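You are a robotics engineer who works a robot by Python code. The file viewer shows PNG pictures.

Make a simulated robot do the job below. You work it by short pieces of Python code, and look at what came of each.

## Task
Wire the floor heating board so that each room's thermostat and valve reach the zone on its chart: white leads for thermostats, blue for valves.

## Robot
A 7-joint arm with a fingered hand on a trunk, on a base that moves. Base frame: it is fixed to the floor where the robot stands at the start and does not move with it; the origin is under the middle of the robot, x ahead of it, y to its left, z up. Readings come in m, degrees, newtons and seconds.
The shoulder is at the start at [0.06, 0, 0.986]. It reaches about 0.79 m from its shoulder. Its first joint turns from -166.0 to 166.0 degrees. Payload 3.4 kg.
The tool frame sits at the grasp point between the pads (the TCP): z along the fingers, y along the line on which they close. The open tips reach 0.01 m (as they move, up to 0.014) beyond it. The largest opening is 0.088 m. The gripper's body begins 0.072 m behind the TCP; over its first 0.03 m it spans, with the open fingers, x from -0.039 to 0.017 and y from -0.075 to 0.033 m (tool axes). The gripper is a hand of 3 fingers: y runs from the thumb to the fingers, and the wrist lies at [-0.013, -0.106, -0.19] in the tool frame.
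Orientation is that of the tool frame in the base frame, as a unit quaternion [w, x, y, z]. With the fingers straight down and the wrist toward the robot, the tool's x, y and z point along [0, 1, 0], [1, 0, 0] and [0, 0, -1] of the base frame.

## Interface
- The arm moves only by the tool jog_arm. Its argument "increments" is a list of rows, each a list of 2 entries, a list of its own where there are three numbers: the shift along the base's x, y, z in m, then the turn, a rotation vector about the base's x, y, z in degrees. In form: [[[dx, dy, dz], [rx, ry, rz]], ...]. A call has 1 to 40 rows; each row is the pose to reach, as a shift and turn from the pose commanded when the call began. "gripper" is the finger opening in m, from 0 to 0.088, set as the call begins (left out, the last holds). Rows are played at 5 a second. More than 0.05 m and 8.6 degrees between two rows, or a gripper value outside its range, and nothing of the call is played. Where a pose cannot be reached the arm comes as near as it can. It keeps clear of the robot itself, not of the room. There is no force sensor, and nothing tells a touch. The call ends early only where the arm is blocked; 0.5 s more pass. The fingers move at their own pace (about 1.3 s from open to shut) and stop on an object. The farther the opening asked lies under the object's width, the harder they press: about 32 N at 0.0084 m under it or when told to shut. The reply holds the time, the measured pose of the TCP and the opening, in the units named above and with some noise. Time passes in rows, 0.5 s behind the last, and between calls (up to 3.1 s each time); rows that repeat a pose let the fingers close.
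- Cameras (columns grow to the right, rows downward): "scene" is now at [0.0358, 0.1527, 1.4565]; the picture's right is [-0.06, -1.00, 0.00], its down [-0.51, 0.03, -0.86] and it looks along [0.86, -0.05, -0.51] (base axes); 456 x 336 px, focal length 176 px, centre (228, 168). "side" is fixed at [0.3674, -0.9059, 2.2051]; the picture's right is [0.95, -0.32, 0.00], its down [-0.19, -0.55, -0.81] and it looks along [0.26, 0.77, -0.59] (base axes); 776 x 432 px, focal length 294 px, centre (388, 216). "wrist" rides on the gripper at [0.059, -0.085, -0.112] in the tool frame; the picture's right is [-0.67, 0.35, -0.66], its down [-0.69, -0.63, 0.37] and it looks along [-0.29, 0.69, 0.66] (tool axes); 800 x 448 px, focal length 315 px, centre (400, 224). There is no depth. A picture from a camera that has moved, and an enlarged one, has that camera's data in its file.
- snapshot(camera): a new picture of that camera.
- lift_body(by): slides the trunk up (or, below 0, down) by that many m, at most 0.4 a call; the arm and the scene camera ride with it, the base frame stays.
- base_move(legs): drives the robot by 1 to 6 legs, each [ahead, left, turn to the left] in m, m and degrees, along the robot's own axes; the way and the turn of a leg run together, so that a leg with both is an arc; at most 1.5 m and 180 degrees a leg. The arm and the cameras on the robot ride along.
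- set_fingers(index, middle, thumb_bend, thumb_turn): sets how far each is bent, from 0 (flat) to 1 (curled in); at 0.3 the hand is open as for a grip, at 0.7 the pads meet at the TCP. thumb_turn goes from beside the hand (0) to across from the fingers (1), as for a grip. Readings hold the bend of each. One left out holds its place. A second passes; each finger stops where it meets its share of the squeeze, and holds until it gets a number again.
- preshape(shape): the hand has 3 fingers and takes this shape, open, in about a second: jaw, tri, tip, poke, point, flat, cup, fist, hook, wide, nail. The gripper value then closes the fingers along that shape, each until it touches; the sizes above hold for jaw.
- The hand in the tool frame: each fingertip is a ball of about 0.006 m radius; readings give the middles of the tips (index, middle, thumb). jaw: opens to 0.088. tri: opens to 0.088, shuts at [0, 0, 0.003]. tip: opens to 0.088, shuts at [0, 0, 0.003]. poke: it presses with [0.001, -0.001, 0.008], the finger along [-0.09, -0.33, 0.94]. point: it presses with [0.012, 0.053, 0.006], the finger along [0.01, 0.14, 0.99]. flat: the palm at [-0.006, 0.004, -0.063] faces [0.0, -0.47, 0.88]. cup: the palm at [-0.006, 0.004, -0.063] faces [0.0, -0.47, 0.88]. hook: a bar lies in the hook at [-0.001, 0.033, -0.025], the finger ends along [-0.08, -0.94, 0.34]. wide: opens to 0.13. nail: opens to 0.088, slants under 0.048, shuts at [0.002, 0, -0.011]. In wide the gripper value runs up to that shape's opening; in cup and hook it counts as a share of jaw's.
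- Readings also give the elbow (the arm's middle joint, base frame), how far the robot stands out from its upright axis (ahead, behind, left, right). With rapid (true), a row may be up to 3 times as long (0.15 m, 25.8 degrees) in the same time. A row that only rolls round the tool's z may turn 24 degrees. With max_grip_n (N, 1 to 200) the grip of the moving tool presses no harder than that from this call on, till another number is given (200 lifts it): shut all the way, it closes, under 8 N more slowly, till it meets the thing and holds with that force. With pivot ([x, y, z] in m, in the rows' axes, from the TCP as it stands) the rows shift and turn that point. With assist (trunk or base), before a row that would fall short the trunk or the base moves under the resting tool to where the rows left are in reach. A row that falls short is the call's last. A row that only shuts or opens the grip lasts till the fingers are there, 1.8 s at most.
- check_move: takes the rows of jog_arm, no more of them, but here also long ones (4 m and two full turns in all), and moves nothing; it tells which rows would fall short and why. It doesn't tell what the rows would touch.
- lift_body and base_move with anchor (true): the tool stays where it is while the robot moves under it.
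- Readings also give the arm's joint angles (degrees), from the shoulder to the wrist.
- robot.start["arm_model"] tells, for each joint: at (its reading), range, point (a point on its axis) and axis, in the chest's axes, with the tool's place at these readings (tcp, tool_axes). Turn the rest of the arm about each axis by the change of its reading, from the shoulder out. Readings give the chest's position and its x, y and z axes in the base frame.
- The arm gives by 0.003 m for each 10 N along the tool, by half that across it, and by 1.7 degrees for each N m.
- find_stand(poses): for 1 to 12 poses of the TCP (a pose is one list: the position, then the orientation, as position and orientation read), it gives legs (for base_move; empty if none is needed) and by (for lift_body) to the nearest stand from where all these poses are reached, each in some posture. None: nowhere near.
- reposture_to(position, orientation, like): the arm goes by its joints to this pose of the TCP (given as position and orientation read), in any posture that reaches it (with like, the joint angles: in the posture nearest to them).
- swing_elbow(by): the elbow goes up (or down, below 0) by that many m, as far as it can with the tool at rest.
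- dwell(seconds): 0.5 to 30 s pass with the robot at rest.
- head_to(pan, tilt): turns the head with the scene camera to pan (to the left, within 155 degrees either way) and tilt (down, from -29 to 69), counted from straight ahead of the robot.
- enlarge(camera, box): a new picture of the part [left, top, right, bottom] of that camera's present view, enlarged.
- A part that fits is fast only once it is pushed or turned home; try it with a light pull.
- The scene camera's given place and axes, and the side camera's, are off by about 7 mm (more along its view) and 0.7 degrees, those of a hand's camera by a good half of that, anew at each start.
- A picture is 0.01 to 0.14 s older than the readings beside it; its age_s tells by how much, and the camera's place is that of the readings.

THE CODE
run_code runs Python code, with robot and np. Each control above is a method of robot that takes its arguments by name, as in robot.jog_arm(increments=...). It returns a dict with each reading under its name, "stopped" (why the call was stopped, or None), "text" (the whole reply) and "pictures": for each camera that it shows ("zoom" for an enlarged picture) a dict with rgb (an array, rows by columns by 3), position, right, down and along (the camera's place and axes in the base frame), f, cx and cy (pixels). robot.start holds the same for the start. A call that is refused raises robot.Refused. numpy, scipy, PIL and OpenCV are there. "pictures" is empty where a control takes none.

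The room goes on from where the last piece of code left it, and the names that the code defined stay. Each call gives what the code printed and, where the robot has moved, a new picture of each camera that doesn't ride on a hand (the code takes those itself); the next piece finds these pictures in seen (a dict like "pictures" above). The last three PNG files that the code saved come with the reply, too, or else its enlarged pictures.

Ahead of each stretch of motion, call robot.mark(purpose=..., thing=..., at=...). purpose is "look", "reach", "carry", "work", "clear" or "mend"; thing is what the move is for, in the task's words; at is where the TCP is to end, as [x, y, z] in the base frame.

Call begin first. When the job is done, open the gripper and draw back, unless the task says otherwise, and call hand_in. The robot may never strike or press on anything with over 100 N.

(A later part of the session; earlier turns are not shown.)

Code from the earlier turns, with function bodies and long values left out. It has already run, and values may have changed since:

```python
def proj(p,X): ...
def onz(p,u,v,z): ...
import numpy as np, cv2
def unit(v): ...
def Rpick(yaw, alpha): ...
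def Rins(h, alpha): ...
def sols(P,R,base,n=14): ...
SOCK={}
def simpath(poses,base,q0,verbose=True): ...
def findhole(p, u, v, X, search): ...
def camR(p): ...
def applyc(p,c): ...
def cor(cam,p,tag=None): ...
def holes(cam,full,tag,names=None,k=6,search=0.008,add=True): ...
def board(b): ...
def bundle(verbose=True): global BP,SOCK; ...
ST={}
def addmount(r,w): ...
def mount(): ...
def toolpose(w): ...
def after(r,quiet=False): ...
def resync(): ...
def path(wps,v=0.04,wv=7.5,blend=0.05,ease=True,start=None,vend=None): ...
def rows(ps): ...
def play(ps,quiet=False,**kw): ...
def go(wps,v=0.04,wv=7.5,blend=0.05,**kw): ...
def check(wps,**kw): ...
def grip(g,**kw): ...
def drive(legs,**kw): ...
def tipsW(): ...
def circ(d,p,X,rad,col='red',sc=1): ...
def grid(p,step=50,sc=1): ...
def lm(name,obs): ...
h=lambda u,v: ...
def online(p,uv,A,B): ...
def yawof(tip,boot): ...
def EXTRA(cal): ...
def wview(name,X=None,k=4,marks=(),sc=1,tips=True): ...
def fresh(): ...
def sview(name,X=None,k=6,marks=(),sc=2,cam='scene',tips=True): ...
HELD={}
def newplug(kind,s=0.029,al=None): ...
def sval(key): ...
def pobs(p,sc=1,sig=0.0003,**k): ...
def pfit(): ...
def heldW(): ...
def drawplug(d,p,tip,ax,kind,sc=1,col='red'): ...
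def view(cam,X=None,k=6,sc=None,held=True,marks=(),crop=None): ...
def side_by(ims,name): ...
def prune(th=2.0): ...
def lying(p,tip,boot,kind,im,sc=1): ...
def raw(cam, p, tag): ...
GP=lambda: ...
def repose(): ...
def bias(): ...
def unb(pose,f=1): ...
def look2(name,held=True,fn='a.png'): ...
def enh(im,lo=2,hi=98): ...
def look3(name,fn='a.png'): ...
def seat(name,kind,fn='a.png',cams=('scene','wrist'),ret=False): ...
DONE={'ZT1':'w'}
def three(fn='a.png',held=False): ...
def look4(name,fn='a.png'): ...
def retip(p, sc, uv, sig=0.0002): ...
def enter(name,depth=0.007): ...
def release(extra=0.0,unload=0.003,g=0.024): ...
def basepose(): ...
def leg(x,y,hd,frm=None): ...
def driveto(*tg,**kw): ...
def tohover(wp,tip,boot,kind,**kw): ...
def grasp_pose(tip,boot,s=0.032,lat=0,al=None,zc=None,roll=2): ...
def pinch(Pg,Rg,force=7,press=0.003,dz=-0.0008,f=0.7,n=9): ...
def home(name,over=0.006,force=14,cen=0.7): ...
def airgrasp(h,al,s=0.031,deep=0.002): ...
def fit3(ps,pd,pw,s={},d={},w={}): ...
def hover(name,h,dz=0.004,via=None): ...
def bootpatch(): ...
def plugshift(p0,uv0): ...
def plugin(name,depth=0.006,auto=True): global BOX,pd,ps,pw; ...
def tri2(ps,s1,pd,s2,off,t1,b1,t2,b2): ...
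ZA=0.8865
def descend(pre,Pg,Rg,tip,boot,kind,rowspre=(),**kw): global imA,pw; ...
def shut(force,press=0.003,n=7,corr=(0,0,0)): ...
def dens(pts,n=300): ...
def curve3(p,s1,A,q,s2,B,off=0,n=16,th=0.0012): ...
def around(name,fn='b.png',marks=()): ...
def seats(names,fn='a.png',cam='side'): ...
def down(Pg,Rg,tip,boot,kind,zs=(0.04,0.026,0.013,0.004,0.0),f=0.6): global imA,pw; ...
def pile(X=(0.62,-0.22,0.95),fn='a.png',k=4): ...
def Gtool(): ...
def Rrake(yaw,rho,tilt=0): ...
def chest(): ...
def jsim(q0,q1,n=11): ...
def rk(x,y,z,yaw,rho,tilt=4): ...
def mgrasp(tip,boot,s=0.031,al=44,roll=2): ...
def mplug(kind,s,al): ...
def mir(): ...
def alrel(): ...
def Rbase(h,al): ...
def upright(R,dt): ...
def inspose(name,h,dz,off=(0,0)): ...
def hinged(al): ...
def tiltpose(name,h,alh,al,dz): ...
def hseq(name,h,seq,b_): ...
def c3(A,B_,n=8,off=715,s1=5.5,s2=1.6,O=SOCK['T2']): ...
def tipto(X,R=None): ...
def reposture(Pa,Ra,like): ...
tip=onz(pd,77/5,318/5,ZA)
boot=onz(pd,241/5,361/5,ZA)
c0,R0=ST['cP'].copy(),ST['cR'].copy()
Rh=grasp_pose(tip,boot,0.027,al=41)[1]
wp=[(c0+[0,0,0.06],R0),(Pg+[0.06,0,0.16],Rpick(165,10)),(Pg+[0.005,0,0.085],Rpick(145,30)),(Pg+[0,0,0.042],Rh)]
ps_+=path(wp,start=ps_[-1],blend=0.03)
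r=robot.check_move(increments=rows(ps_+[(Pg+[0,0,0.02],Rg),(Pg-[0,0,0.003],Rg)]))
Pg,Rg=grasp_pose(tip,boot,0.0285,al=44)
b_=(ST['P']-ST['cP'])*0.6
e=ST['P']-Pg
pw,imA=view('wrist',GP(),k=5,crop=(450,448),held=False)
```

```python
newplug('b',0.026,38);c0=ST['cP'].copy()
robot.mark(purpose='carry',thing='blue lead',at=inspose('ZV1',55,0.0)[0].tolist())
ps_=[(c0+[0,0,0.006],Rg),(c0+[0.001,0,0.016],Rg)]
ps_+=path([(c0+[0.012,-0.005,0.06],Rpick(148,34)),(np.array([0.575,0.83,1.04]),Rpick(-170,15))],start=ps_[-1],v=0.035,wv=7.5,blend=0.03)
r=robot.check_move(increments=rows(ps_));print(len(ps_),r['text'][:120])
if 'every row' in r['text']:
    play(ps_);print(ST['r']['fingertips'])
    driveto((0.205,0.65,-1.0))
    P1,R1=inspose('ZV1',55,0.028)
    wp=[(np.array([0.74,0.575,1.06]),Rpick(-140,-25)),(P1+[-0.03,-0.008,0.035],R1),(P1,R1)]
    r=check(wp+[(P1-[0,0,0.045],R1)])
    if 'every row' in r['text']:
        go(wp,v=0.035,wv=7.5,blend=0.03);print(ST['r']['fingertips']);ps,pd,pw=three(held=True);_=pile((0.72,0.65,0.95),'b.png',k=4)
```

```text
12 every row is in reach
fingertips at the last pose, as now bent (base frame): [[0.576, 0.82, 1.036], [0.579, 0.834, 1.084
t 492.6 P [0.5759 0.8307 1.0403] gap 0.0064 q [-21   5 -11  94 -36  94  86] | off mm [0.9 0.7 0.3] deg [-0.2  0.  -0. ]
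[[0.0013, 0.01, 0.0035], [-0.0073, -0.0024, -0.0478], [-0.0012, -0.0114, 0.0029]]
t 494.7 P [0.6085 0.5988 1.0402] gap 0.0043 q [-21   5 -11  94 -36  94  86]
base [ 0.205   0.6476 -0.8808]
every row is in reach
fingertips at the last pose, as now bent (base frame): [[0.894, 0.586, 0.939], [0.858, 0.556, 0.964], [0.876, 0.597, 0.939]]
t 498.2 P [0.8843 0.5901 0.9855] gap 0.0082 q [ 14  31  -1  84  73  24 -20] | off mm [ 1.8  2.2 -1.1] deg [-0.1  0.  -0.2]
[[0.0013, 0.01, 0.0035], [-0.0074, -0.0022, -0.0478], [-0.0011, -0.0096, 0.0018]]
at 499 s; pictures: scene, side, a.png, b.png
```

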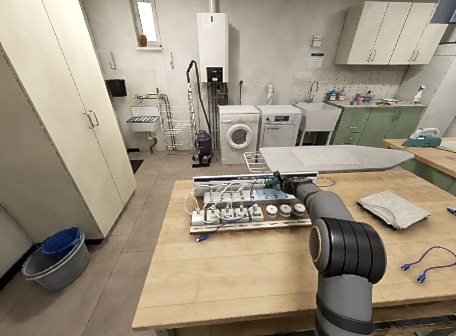

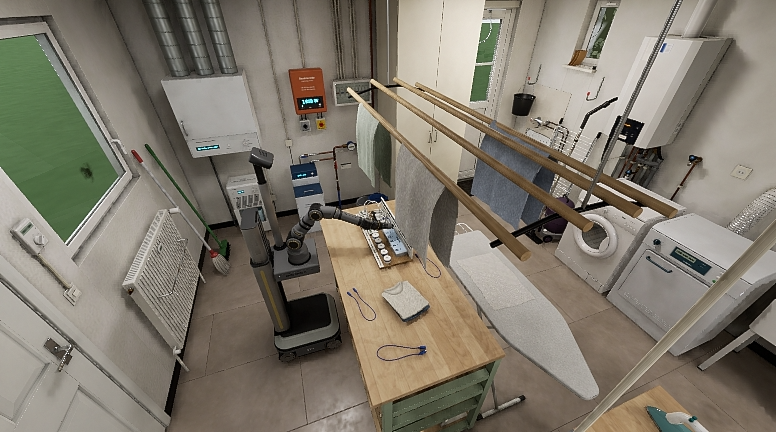

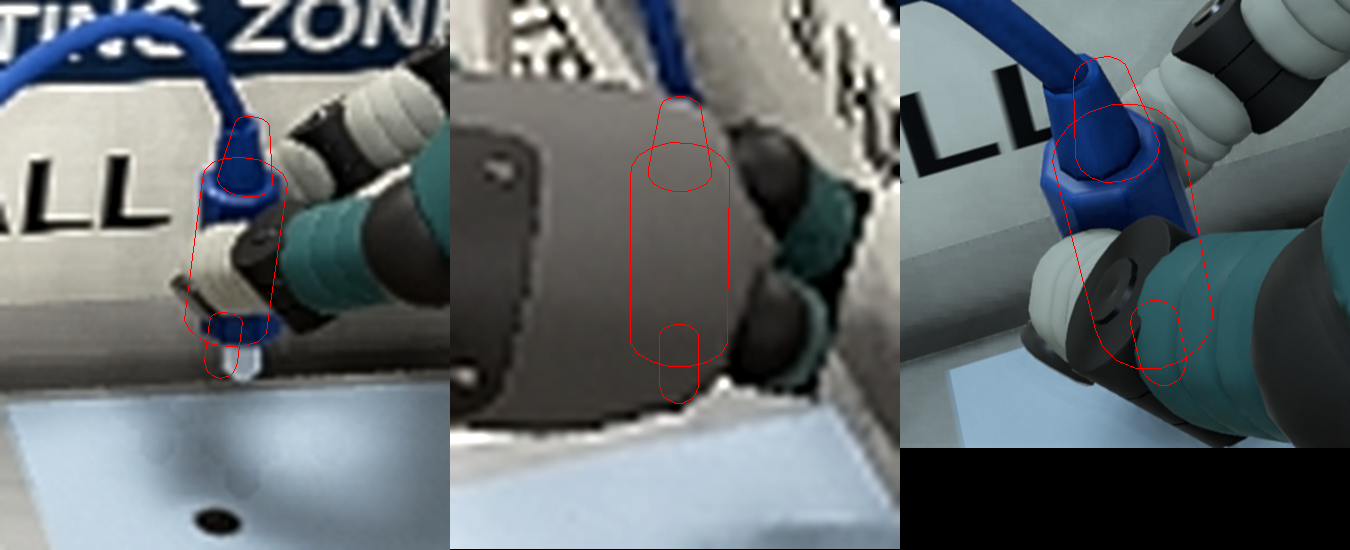

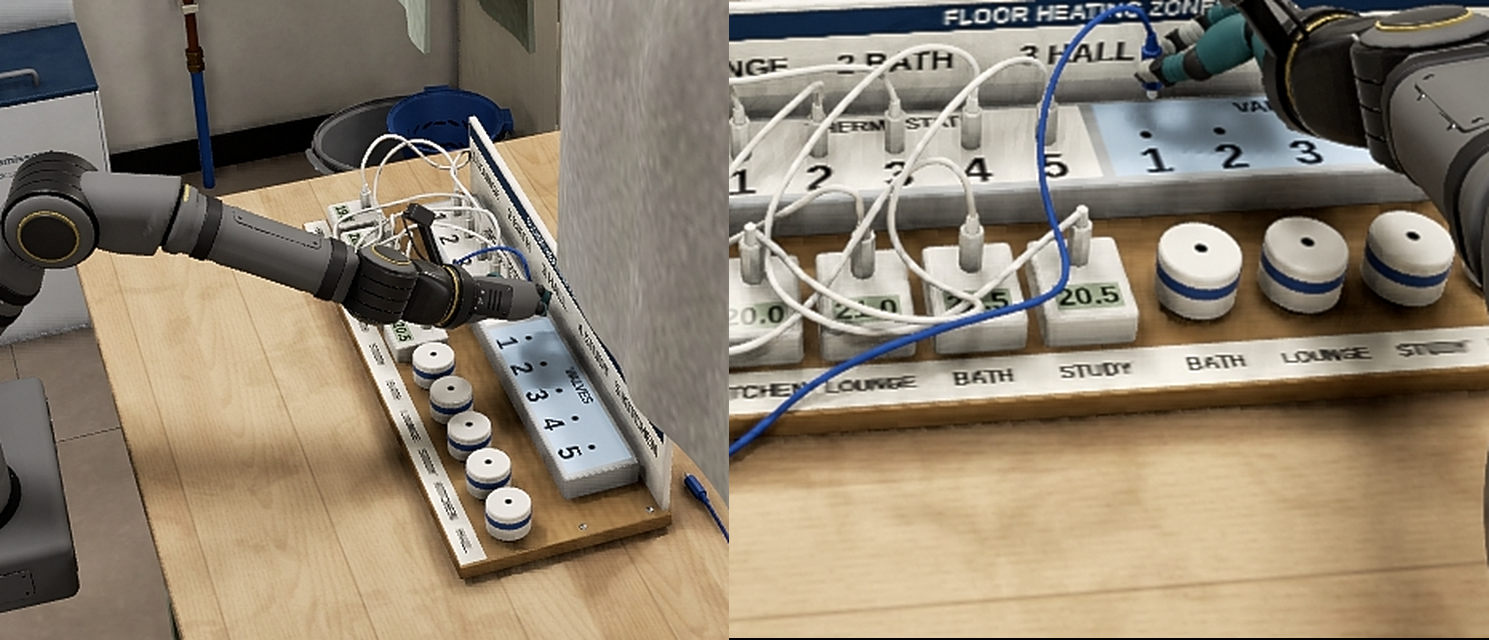

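```python
fit3(ps,pd,pw,dict(tip=(243,374),boot=(235,124)),dict(boot=(229,100)),dict(boot=(171,76),rear=(201,167)));print(alrel())
hover('ZV1',55);ps,pd,pw=look4('ZV1')
```

```text
tip(tool) mm [-22.6   1.3  16.4] sd [0.3 0.6 0.4] side 3.3 pitch 6.9 deg s 26.6 res [-0.2  0.4 -0.4  0.6 -0.2 -0.6  0.4  0.8  0.7 -2.7 -0.5 -0.   0.2  0.7  0.6]
(array([0.8848, 0.5885, 0.9575]), array([-0.0226, -0.132 , -0.991 ]))
31.11400622237956
t 499.9 P [0.8817 0.5867 0.9603] gap 0.0091 q [ 21  34   6  86  87  27 -33] | off mm [ 0.9  0.7 -1. ] deg [-0.1 -0.1 -0.1]
[[0.0013, 0.01, 0.0035], [-0.006, -0.0033, -0.047], [-0.0003, -0.0109, 0.0017]]
tip-hole mm [-0.5 -1.1  2. ] axis [ 0.002  -0.0019 -1.    ]
at 500 s; pictures: scene, side, a.png
```

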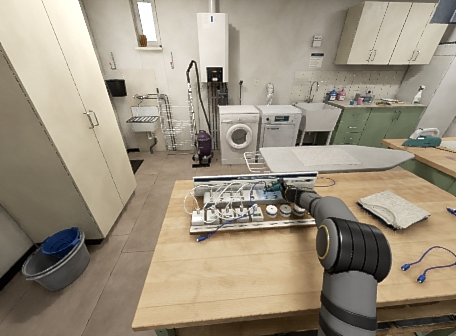

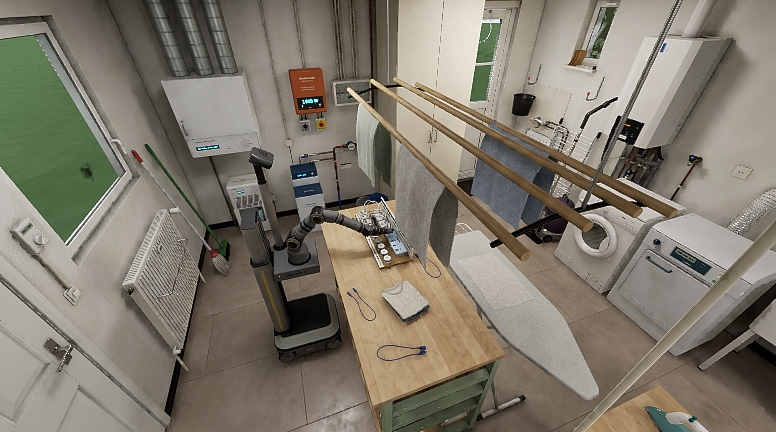

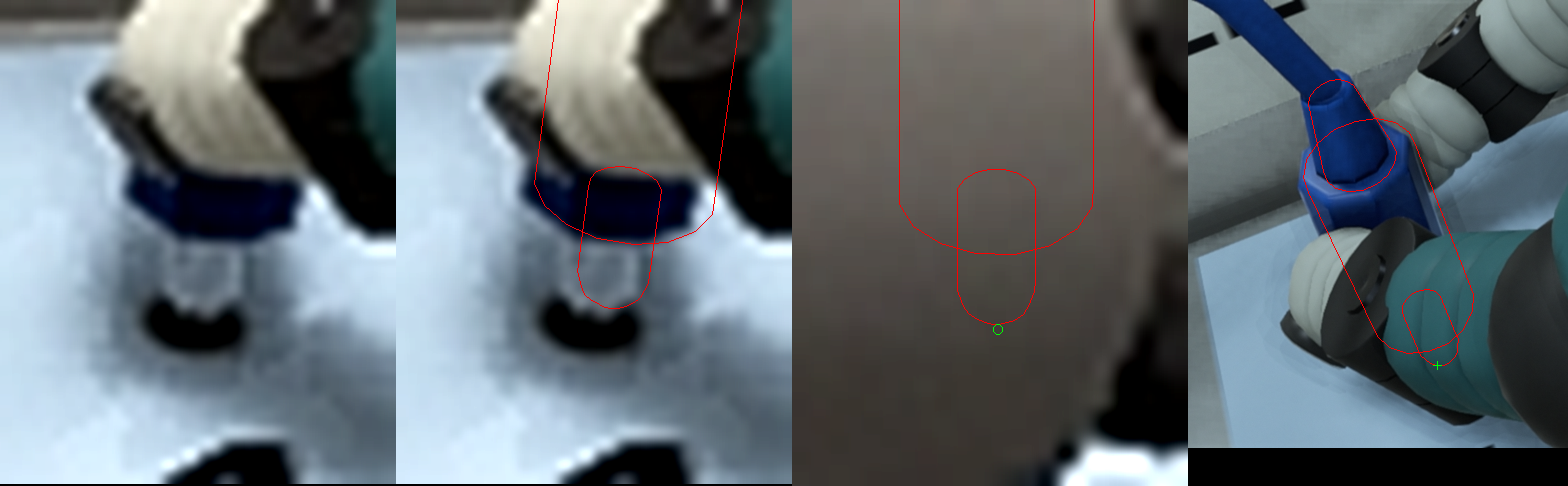

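```python
def shifttip(p,sc,du,dv):
    u,v=proj(p,heldW()[0]);retip(p,sc,(u*sc+du,v*sc+dv))
shifttip(ps,11,-14,8);print(np.round((heldW()[0]-SOCK['ZV1'])*1e3,1));print(plugin('ZV1',depth=0.005))
ps2,a=view('scene',np.array([0.67,0.88,0.886]),crop=(150,140),sc=4,held=False);pd2,c=view('side',np.array([0.67,0.88,0.886]),crop=(80,70),sc=8,held=False);side_by([enh(a,1,99.5),enh(c,1,99.5)],'b.png')
```

```text
retip [-0.1  1.  -0.6]
[-0.6 -0.1  1.4]
shift [ 0.6  0.1 -1.4]
t 501.6 P [0.8824 0.5866 0.9532] gap 0.0081 q [ 21  35   6  86  89  26 -35] | off mm [ 1.   0.5 -0.6] deg [-0.2 -0.2 -0. ]
[[0.0013, 0.01, 0.0035], [-0.006, -0.0033, -0.047], [-0.0006, -0.0096, 0.0021]] [ 0.2 -0.3 -5.6]
plug shift mm [-0.5 -0.6] score 0.93 depth -5.6
t 503.2 P [0.8821 0.5861 0.9444] gap 0.0060 q [ 22  36   7  87  92  26 -38] | off mm [ 0.7 -0.2  0.9] deg [-0.  -0.4  0. ]
[[0.0004, 0.0082, 0.0027], [-0.0065, -0.002, -0.0487], [0.0029, -0.0091, 0.0018]] [ -0.1  -0.6 -14.5]
True
at 503 s; pictures: scene, side, a.png, b.png
```

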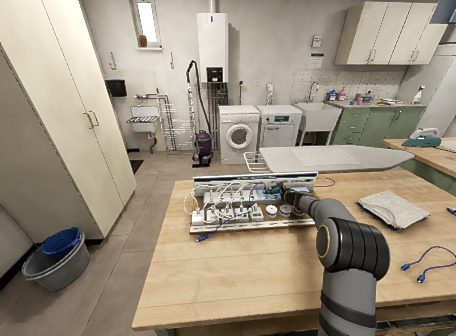

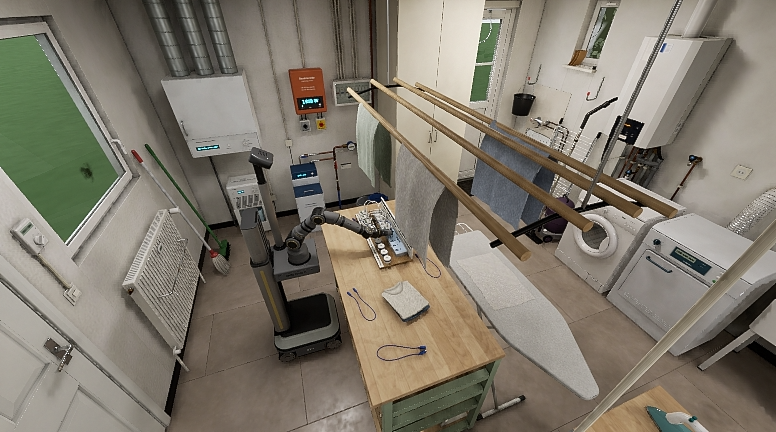

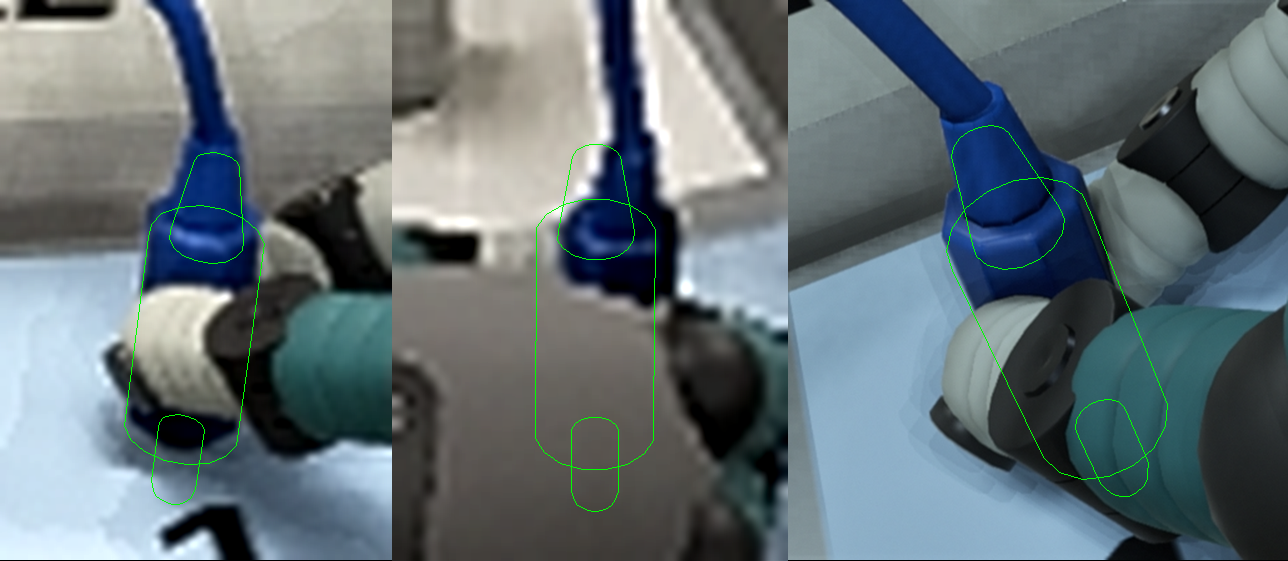

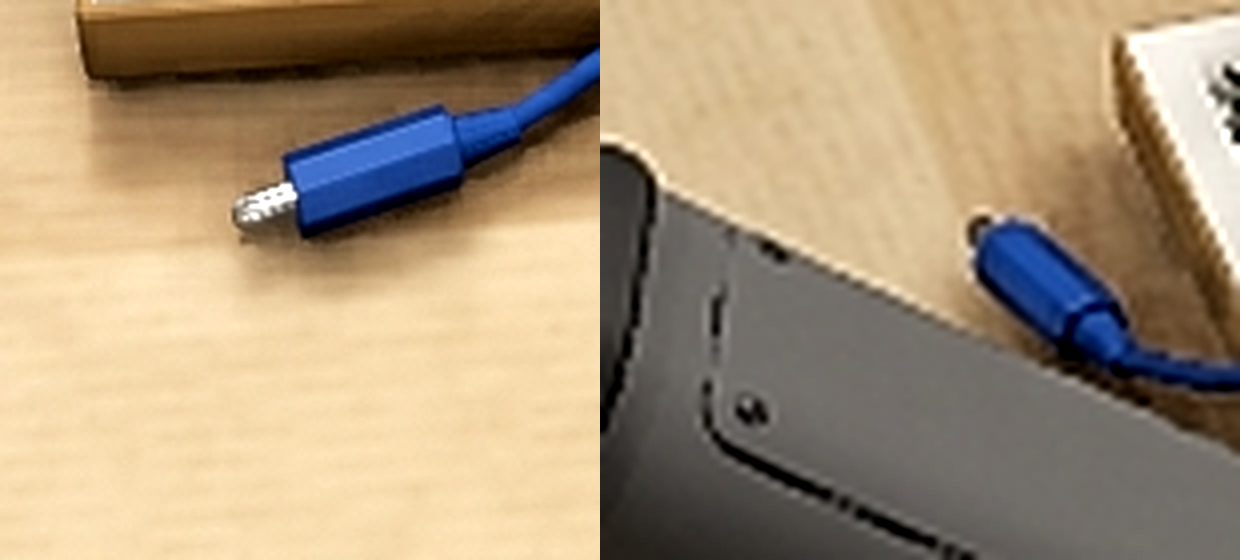

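```python
DONE.pop('ZV1',None)
c0,R0=ST['cP'].copy(),ST['cR'].copy()
robot.mark(purpose='mend',thing='blue lead',at=(ST['P']+[0,0,0.007]).tolist())
play([(c0+[0,0,z],R0) for z in (0.001,0.001,0.003,0.006,0.008)],gripper=0.02);print(np.round((tipsW()-SOCK['ZV1'])*1e3,1))
seat('ZV1','b',cams=('scene','side','wrist'))
```

```text
t 504.8 P [0.8837 0.5874 0.9516] gap 0.0208 q [ 21  36   6  86  89  26 -36] | off mm [2.3 1.2 0.1] deg [-0.1 -0.1 -0.1]
[[ 15.   -9.   18.3]
 [-24.2 -33.4  37.3]
 [-12.5   8.4  20.7]]
at 505 s; pictures: scene, side, a.png
```

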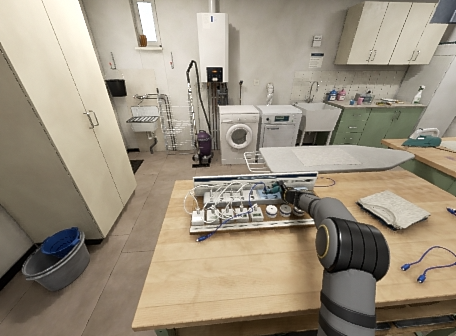

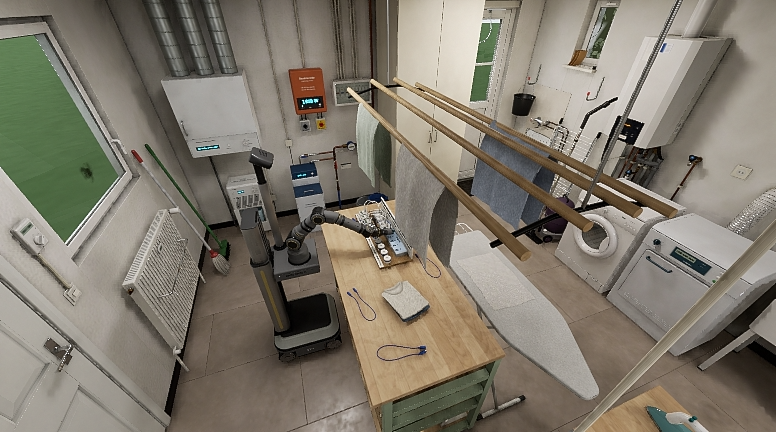

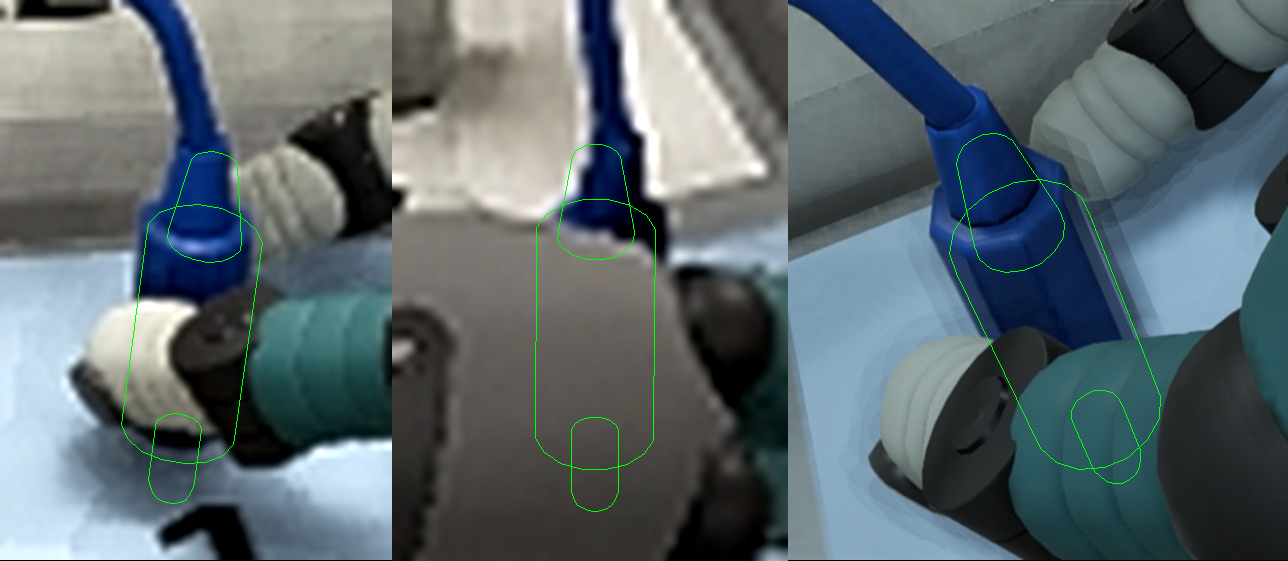

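```python
c0,R0=ST['cP'].copy(),ST['cR'].copy();hv=unit(R0[:,2]*[1,1,0])
c1=c0+hv*0.001+[-0.0005,0,0.001]
robot.mark(purpose='work',thing='blue lead',at=(ST['P']-[0,0,0.003]).tolist())
play([(c1,R0)]*5+[(c1+[-0.0004*i/4,-0.0004*i/4,-0.002*i],R0) for i in range(1,5)],gripper=0.0,max_grip_n=16);print(ST['r']['fingertips'],np.round((tipsW()-SOCK['ZV1'])*1e3,1))
seat('ZV1','b',cams=('scene','side','wrist'))
```

```text
t 507.1 P [0.8818 0.5857 0.9482] gap 0.0065 q [ 22  36   7  87  91  26 -38] | off mm [ 0.9 -1.   3.7] deg [-0.  -0.5 -0.1]
[[0.001, 0.0081, 0.0047], [-0.0069, -0.0013, -0.0496], [0.0014, -0.0114, 0.0023]] [[  7.6  -5.   15.8]
 [-28.3 -41.7  37.3]
 [ -9.4   4.7  18.4]]
at 507 s; pictures: scene, side, a.png
```

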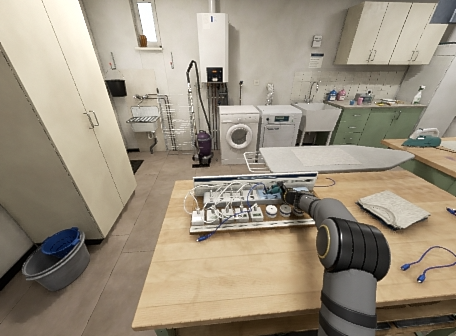

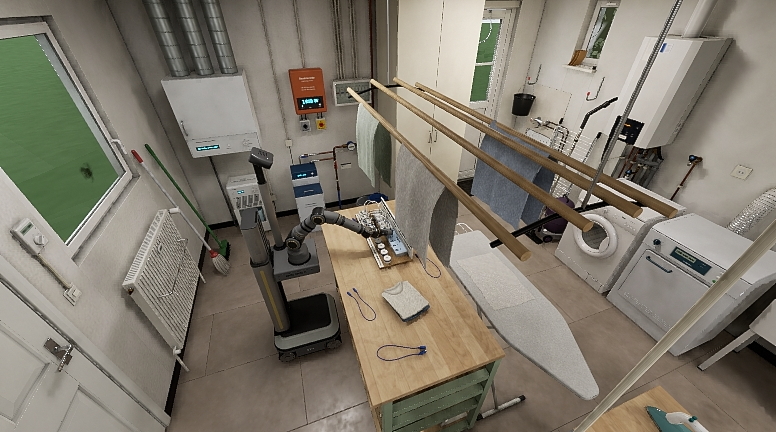

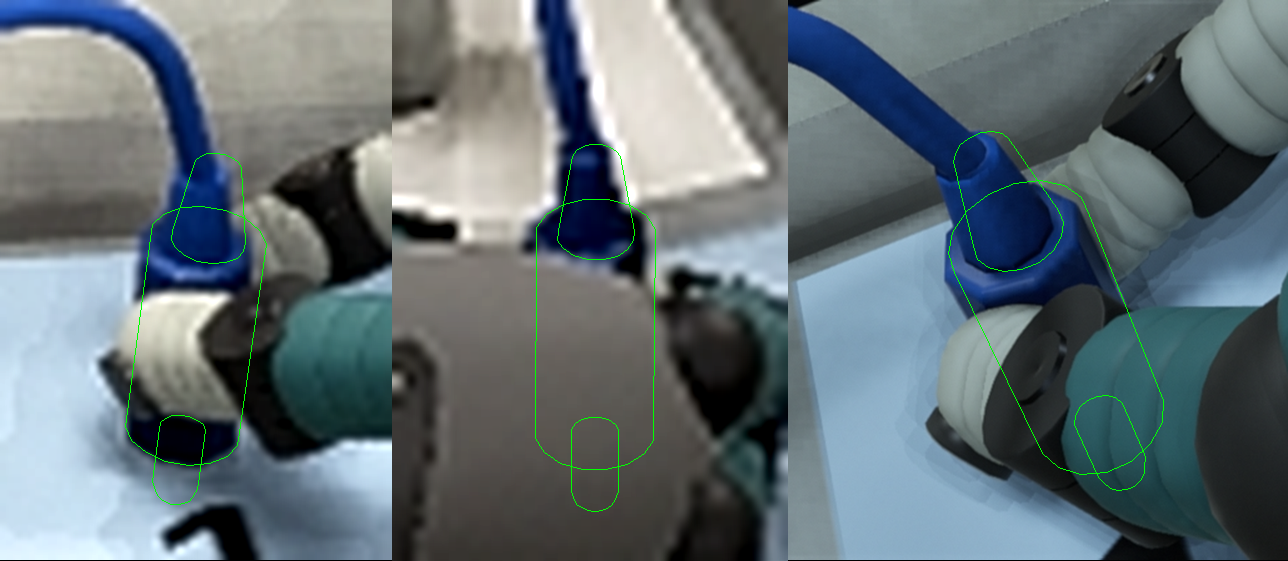

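```python
DONE['ZV1']='b'
ps2,a=view('scene',np.array([0.69,0.85,0.886]),crop=(190,130),sc=4,held=False);pd2,c=view('side',np.array([0.69,0.86,0.886]),crop=(80,65),sc=8,held=False);side_by([enh(a,1,99.5),enh(c,1,99.5)],'a.png');print(a.size)
```

```text
(760, 520)
at 507 s; pictures: a.png
```

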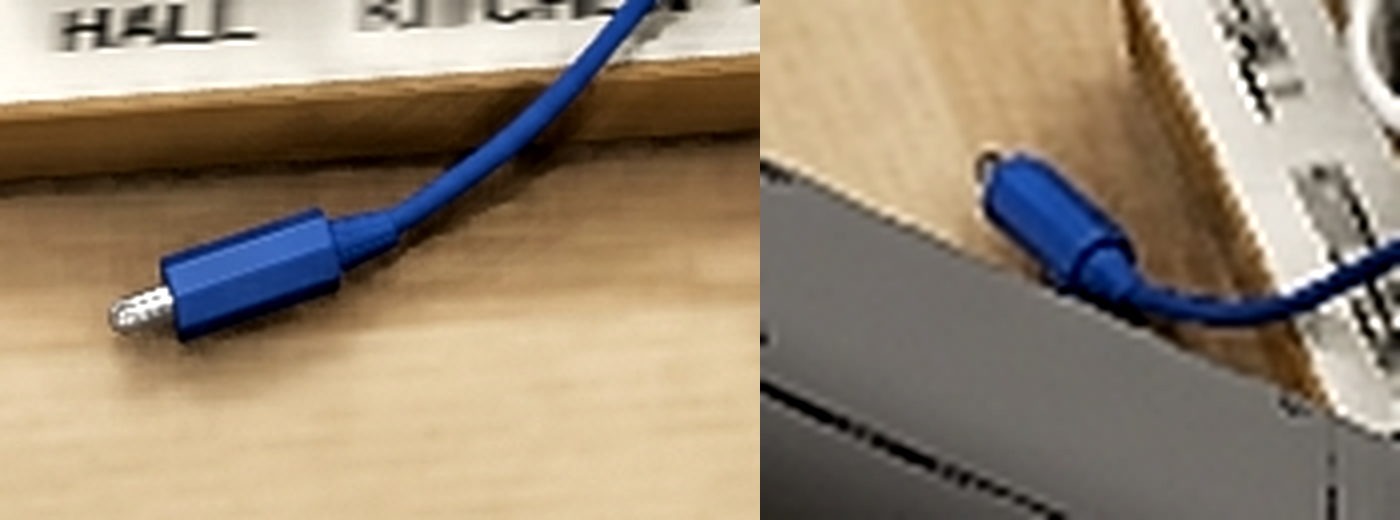

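```python
tip,boot=tri2(ps2,4,pd2,8,760,(108,320),(397,225),(985,166),(1127,290))
e0=onz(ps2,100/4,175/4,0.881);e1=onz(ps2,700/4,135/4,0.881);print(e0,e1)
for z in (0.893,0.896,0.899): print(z,onz(ps2,100/4,97/4,z),onz(pd2,(1215-760)/8,150/8,z))
Pg,Rg=mgrasp(tip,boot,0.027,al=25)
for nm,pt in dict(index=(0,0.018,0.003),ikn=(0.0,0.036,-0.012),ikn2=(0.0,0.045,-0.04),mkn=(-0.009,0.025,-0.02),mkn2=(-0.009,0.04,-0.04)).items(): print(nm,np.round(Pg+Rg@np.array(pt),3))
```

```text
[0.6819 0.8916 0.8857] [0.6943 0.8477 0.8891] len 0.0458 yaw 105.8 err 0.3 0.1
[0.7132 0.8963 0.881 ] [0.7149 0.7998 0.881 ]
0.893 [0.7185 0.8957 0.893 ] [0.7151 0.874  0.893 ]
0.896 [0.716  0.8952 0.896 ] [0.7143 0.8699 0.896 ]
0.899 [0.7135 0.8947 0.899 ] [0.7135 0.8659 0.899 ]
index [0.708 0.871 0.887]
ikn [0.726 0.869 0.901]
ikn2 [0.737 0.86  0.927]
mkn [0.719 0.855 0.904]
mkn2 [0.735 0.851 0.923]
at 507 s; pictures: none, as the robot has not moved
```

```python
pre,back=release(unload=0.005);HELD.clear()
Rv=Rins(14,75);TIPC=np.array([0.0002,-0.0023,0.003])
wp=[back,(back[0]+[-0.04,-0.02,0.05],back[1]),(np.array([0.70,0.66,1.08]),Rins(30,55)),tipto([0.68,0.83,1.01]),tipto([0.70,0.871,0.95])]
r=check(wp+[tipto([0.7015,0.871,0.888]),tipto([0.645,0.856,0.888])])
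if 'every row' in r['text']:
    robot.mark(purpose='clear',thing='blue lead',at=back[0].tolist())
    ps_=pre+path(wp,start=pre[-1],blend=0.035);k=8
    play(ps_[:k],gripper=0.024)
    robot.mark(purpose='reach',thing='blue lead',at=[0.70,0.871,0.891])
    play(ps_[k:],gripper=0.0,max_grip_n=5);print(ST['r']['fingertips'],np.round(tipsW(),4))
    ims=seat('ZV1','b',cams=('scene','side'),ret=True)
    pw,b=view('wrist',(tip+boot)/2+[0,0,0.008],k=2.5,marks=[np.array([0.7015,0.871,0.887])]);lying(pw,tip,boot,'b',b);side_by(ims+[b],'a.png')
```

```text
every row is in reach
fingertips at the last pose, as now bent (base frame): [[0.65, 0.847, 0.886], [0.627, 0.852, 0.936], [0.645, 0.866, 0.888]]
t 509.3 P [0.7511 0.6112 1.0617] gap 0.0262 q [ 12  -6   4 112   7  20  53] | off mm [ 2.6 -0.5  0.7] deg [-0.1 -0.2 -0.1]
t 511.8 P [0.7016 0.8712 0.9526] gap 0.0000 q [-11  39  48  76 -64  95 142] | off mm [ 2.   2.7 -0.3] deg [-0.  -0.2 -0.1]
[[0.0011, 0.0014, 0.0031], [-0.0074, -0.0025, -0.0473], [-0.0004, -0.0057, 0.0032]] [[0.7037 0.8703 0.9499]
 [0.682  0.869  0.9963]
 [0.7007 0.8769 0.9494]]
at 512 s; pictures: scene, side, a.png
```

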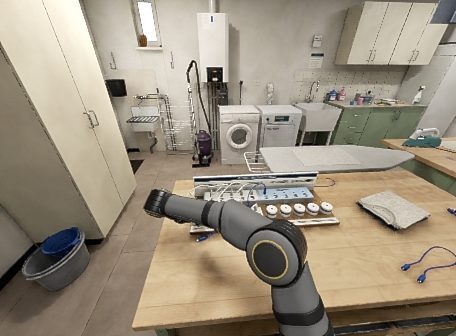

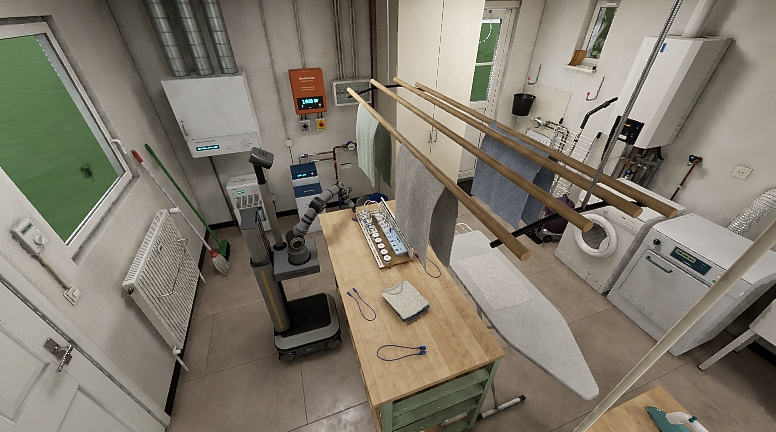

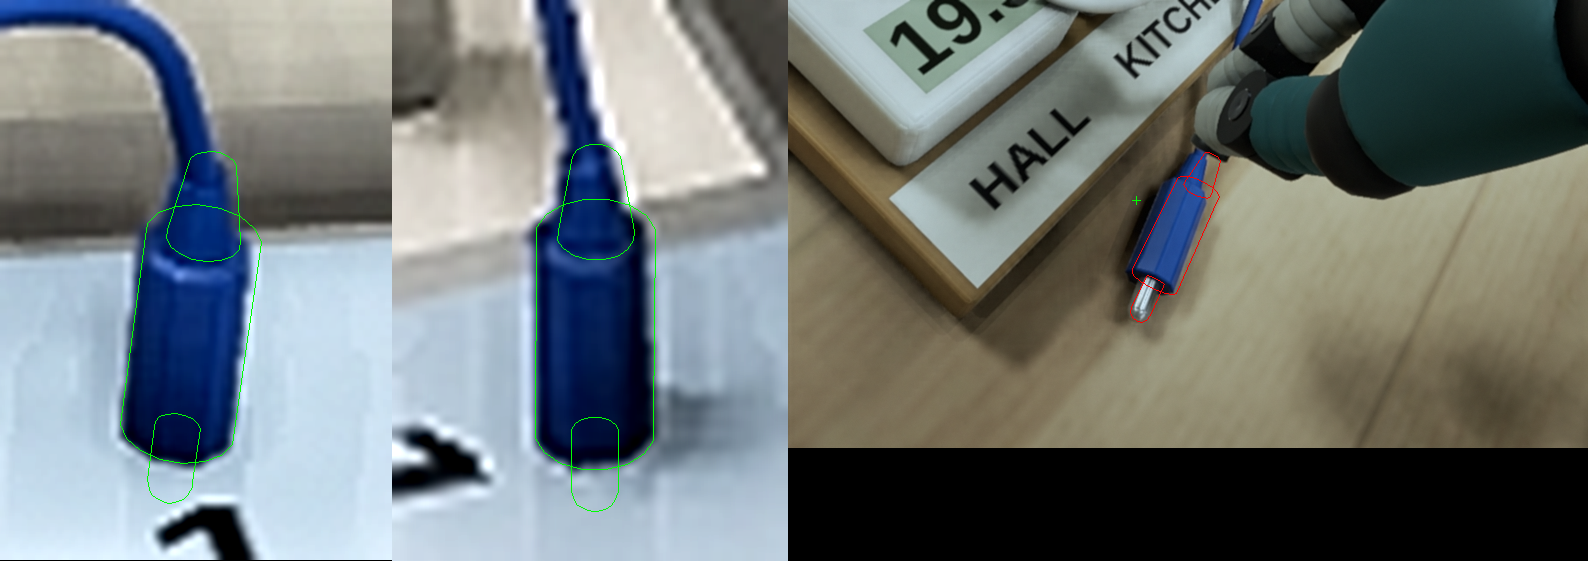

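```python
b_=(ST['P']-ST['cP'])*[0.8,0.8,0];TIPC=(np.array(ST['r']['fingertips'][0])+np.array(ST['r']['fingertips'][2]))/2
pts=[(0.702,0.870,0.93),(0.7025,0.869,0.91),(0.7025,0.869,0.897),(0.702,0.869,0.889),(0.695,0.867,0.888),(0.682,0.8635,0.888),(0.667,0.859,0.888),(0.654,0.856,0.888),(0.648,0.854,0.888),(0.652,0.855,0.893),(0.654,0.855,0.91),(0.654,0.855,0.93)]
robot.mark(purpose='work',thing='blue lead',at=[0.648,0.854,0.891])
play([tipto(np.array(p_)-b_) for p_ in pts])
X=np.array([0.64,0.86,0.886]);pw,b=view('wrist',X,k=2.5,held=False);pd,c=view('side',X,crop=(75,56),sc=8,held=False);side_by([b,enh(c,1,99.5)],'a.png')
```

```text
t 514.9 P [0.6537 0.853  0.9326] gap 0.0000 q [ -4  30  52  94 -60  90 150] | off mm [ 1.9  2.6 -0.3] deg [ 0.1 -0.3  0.1]
at 515 s; pictures: scene, side, a.png
```

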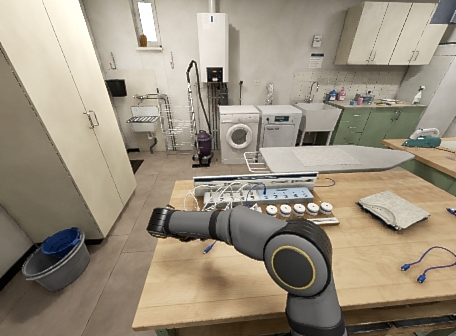

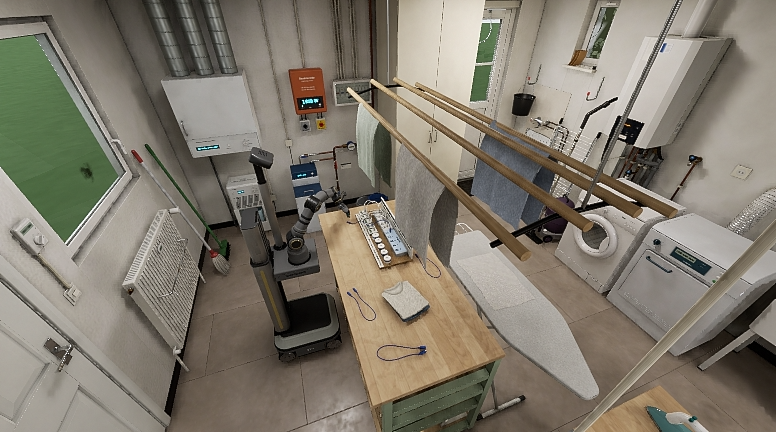

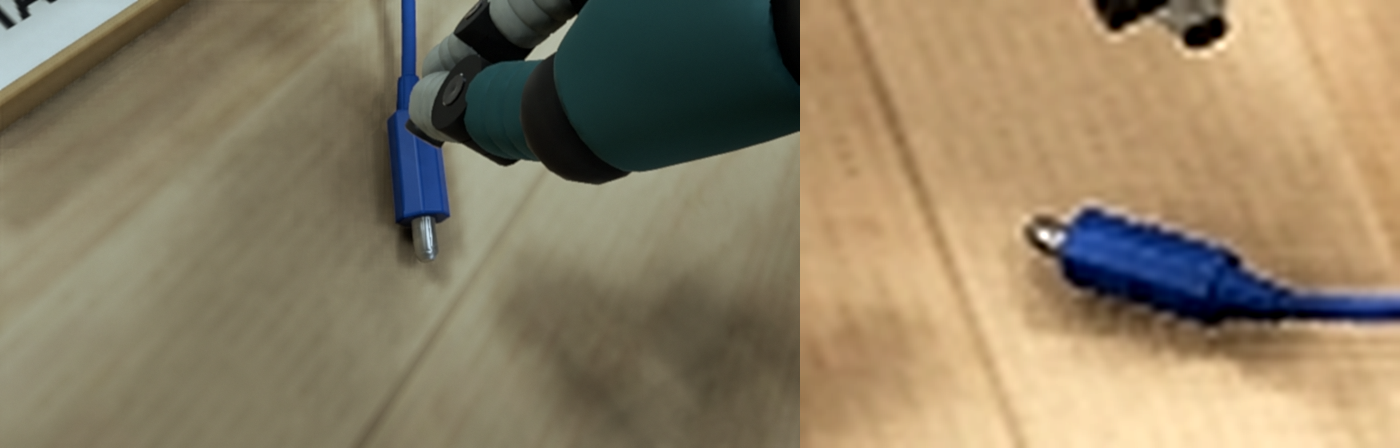

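```python
tip,boot=tri2(pw,1,pd,8,800,(428,261),(408,77),(1028,228),(1290,305));tip[2]=boot[2]=ZA
Pg,Rg=mgrasp(tip,boot,0.028,al=42);yw=yawof(tip,boot)-180
mplug('b',0.027,38);P1,R1=inspose('V2',-50,0.028);HELD.clear()
wp=[(Pg+[0.005,0,0.075],Rpick(yw-35,-32)),(Pg+[0,0,0.04],Rg)]
later=[(Pg,Rg),(Pg+[0.0,-0.01,0.06],Rpick(yw,-38)),(np.array([0.64,0.70,1.03]),Rpick(-50,0)),(P1+[-0.05,0.03,0.035],Rpick(-50,42)),(P1,R1),(P1-[0,0,0.045],R1)]
r=check(wp+later)
pp=path(wp+later,v=0.08,wv=15);simpath([('%d'%i,p_,R_) for i,(p_,R_) in enumerate(pp)],(0.205,0.6476,0.985,-0.9),np.array(ST['r']['joint angles']))
```

```text
[0.6292 0.8619 0.8866] [0.6627 0.8301 0.8863] len 0.0462 yaw 136.6 err 0.6 0.0
every row is in reach
fingertips at the last pose, as now bent (base frame): [[0.781, 0.531, 0.947], [0.756, 0.555, 0.984], [0.775, 0.525, 0.948]]
  0          [  0  25  53 100 -59  82 145] err 0.000 elbow [0.39 0.67 1.21]
  1          [  9  14  57 110 -57  64 133] err 0.000 elbow [0.35 0.66 1.23]
  2          [ 19   3  59 118 -48  44 117] err 0.000 elbow [0.3  0.66 1.24]
  3          [ 22  -5  52 123 -28  26  87] err 0.000 elbow [0.27 0.67 1.25]
  4          [  9  -6  32 125   7  17  38] err 0.000 elbow [0.27 0.66 1.25]
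  5          [ -1  -3  15 124  47  23 -14] err 0.000 elbow [0.28 0.66 1.25]
  6          [  0   3  11 119  61  36 -41] err 0.000 elbow [0.31 0.65 1.24]
  7          [  3  12   9 112  63  50 -54] err 0.000 elbow [0.35 0.65 1.23]
  8          [  4  25  10 103  60  62 -63] err 0.000 elbow [0.41 0.64 1.21]
  9          [  4  12   7 104  50  62 -57] err 0.000 elbow [0.36 0.64 1.23]
  10         [  5   1   4 108  41  59 -57] err 0.000 elbow [0.3  0.65 1.25]
  11         [  7  -8   3 110  32  55 -59] err 0.000 elbow [0.26 0.65 1.25]
  12         [  8  -9   2 111  26  46 -64] err 0.000 elbow [0.26 0.65 1.25]
  13         [  9  -9   1 113  22  33 -73] err 0.000 elbow [0.26 0.65 1.25]
  14         [  8  -4  -2 115  27  17 -89] err 0.000 elbow [0.28 0.64 1.25]
  15         [   0    7  -13  115  108    7 -172] err 0.010 elbow [0.33 0.64 1.24]
  16         [ -48   21  -66  117  118   22 -172] err 0.001 elbow [0.36 0.7  1.22]
at 517 s; pictures: scene, side
```

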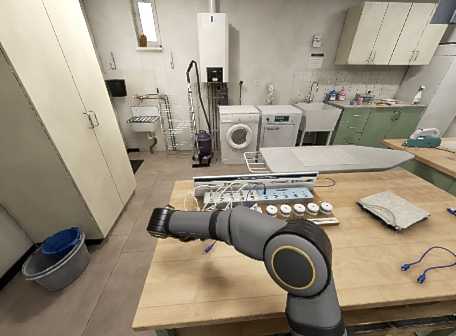

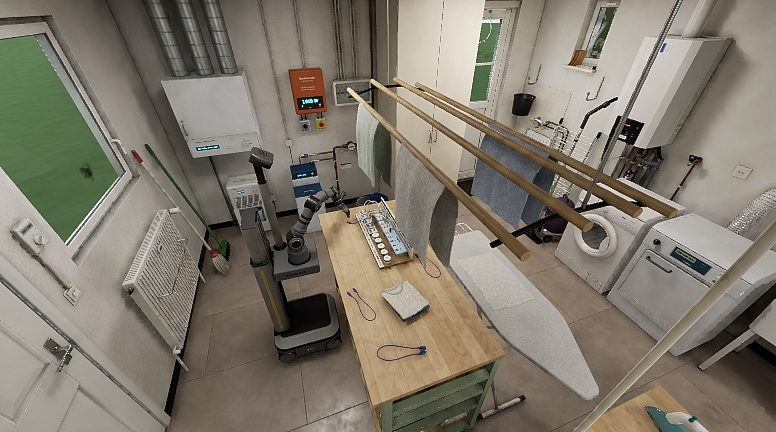

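```python
KT,KB=tip.copy(),boot.copy()
pd,c=view('side',np.array([0.56,0.12,0.886]),crop=(230,300),sc=2.8,held=False);c=enh(c,0.5,99.8)
ps,a=view('scene',np.array([0.56,0.12,0.886]),k=4,crop=(400,280),sc=2.4,held=False);side_by([c,enh(a,0.5,99.8)],'a.png');print(c.size)
pd3,c=view('side',np.array([0.95,0.27,0.886]),crop=(330,280),sc=2.8,held=False);c=enh(c,0.5,99.8)
ps3,a=view('scene',np.array([0.95,0.27,0.886]),k=6,crop=(330,280),sc=2.4,held=False);side_by([c,enh(a,0.5,99.8)],'b.png')
```

```text
(644, 840)
at 520 s; pictures: a.png, b.png
```

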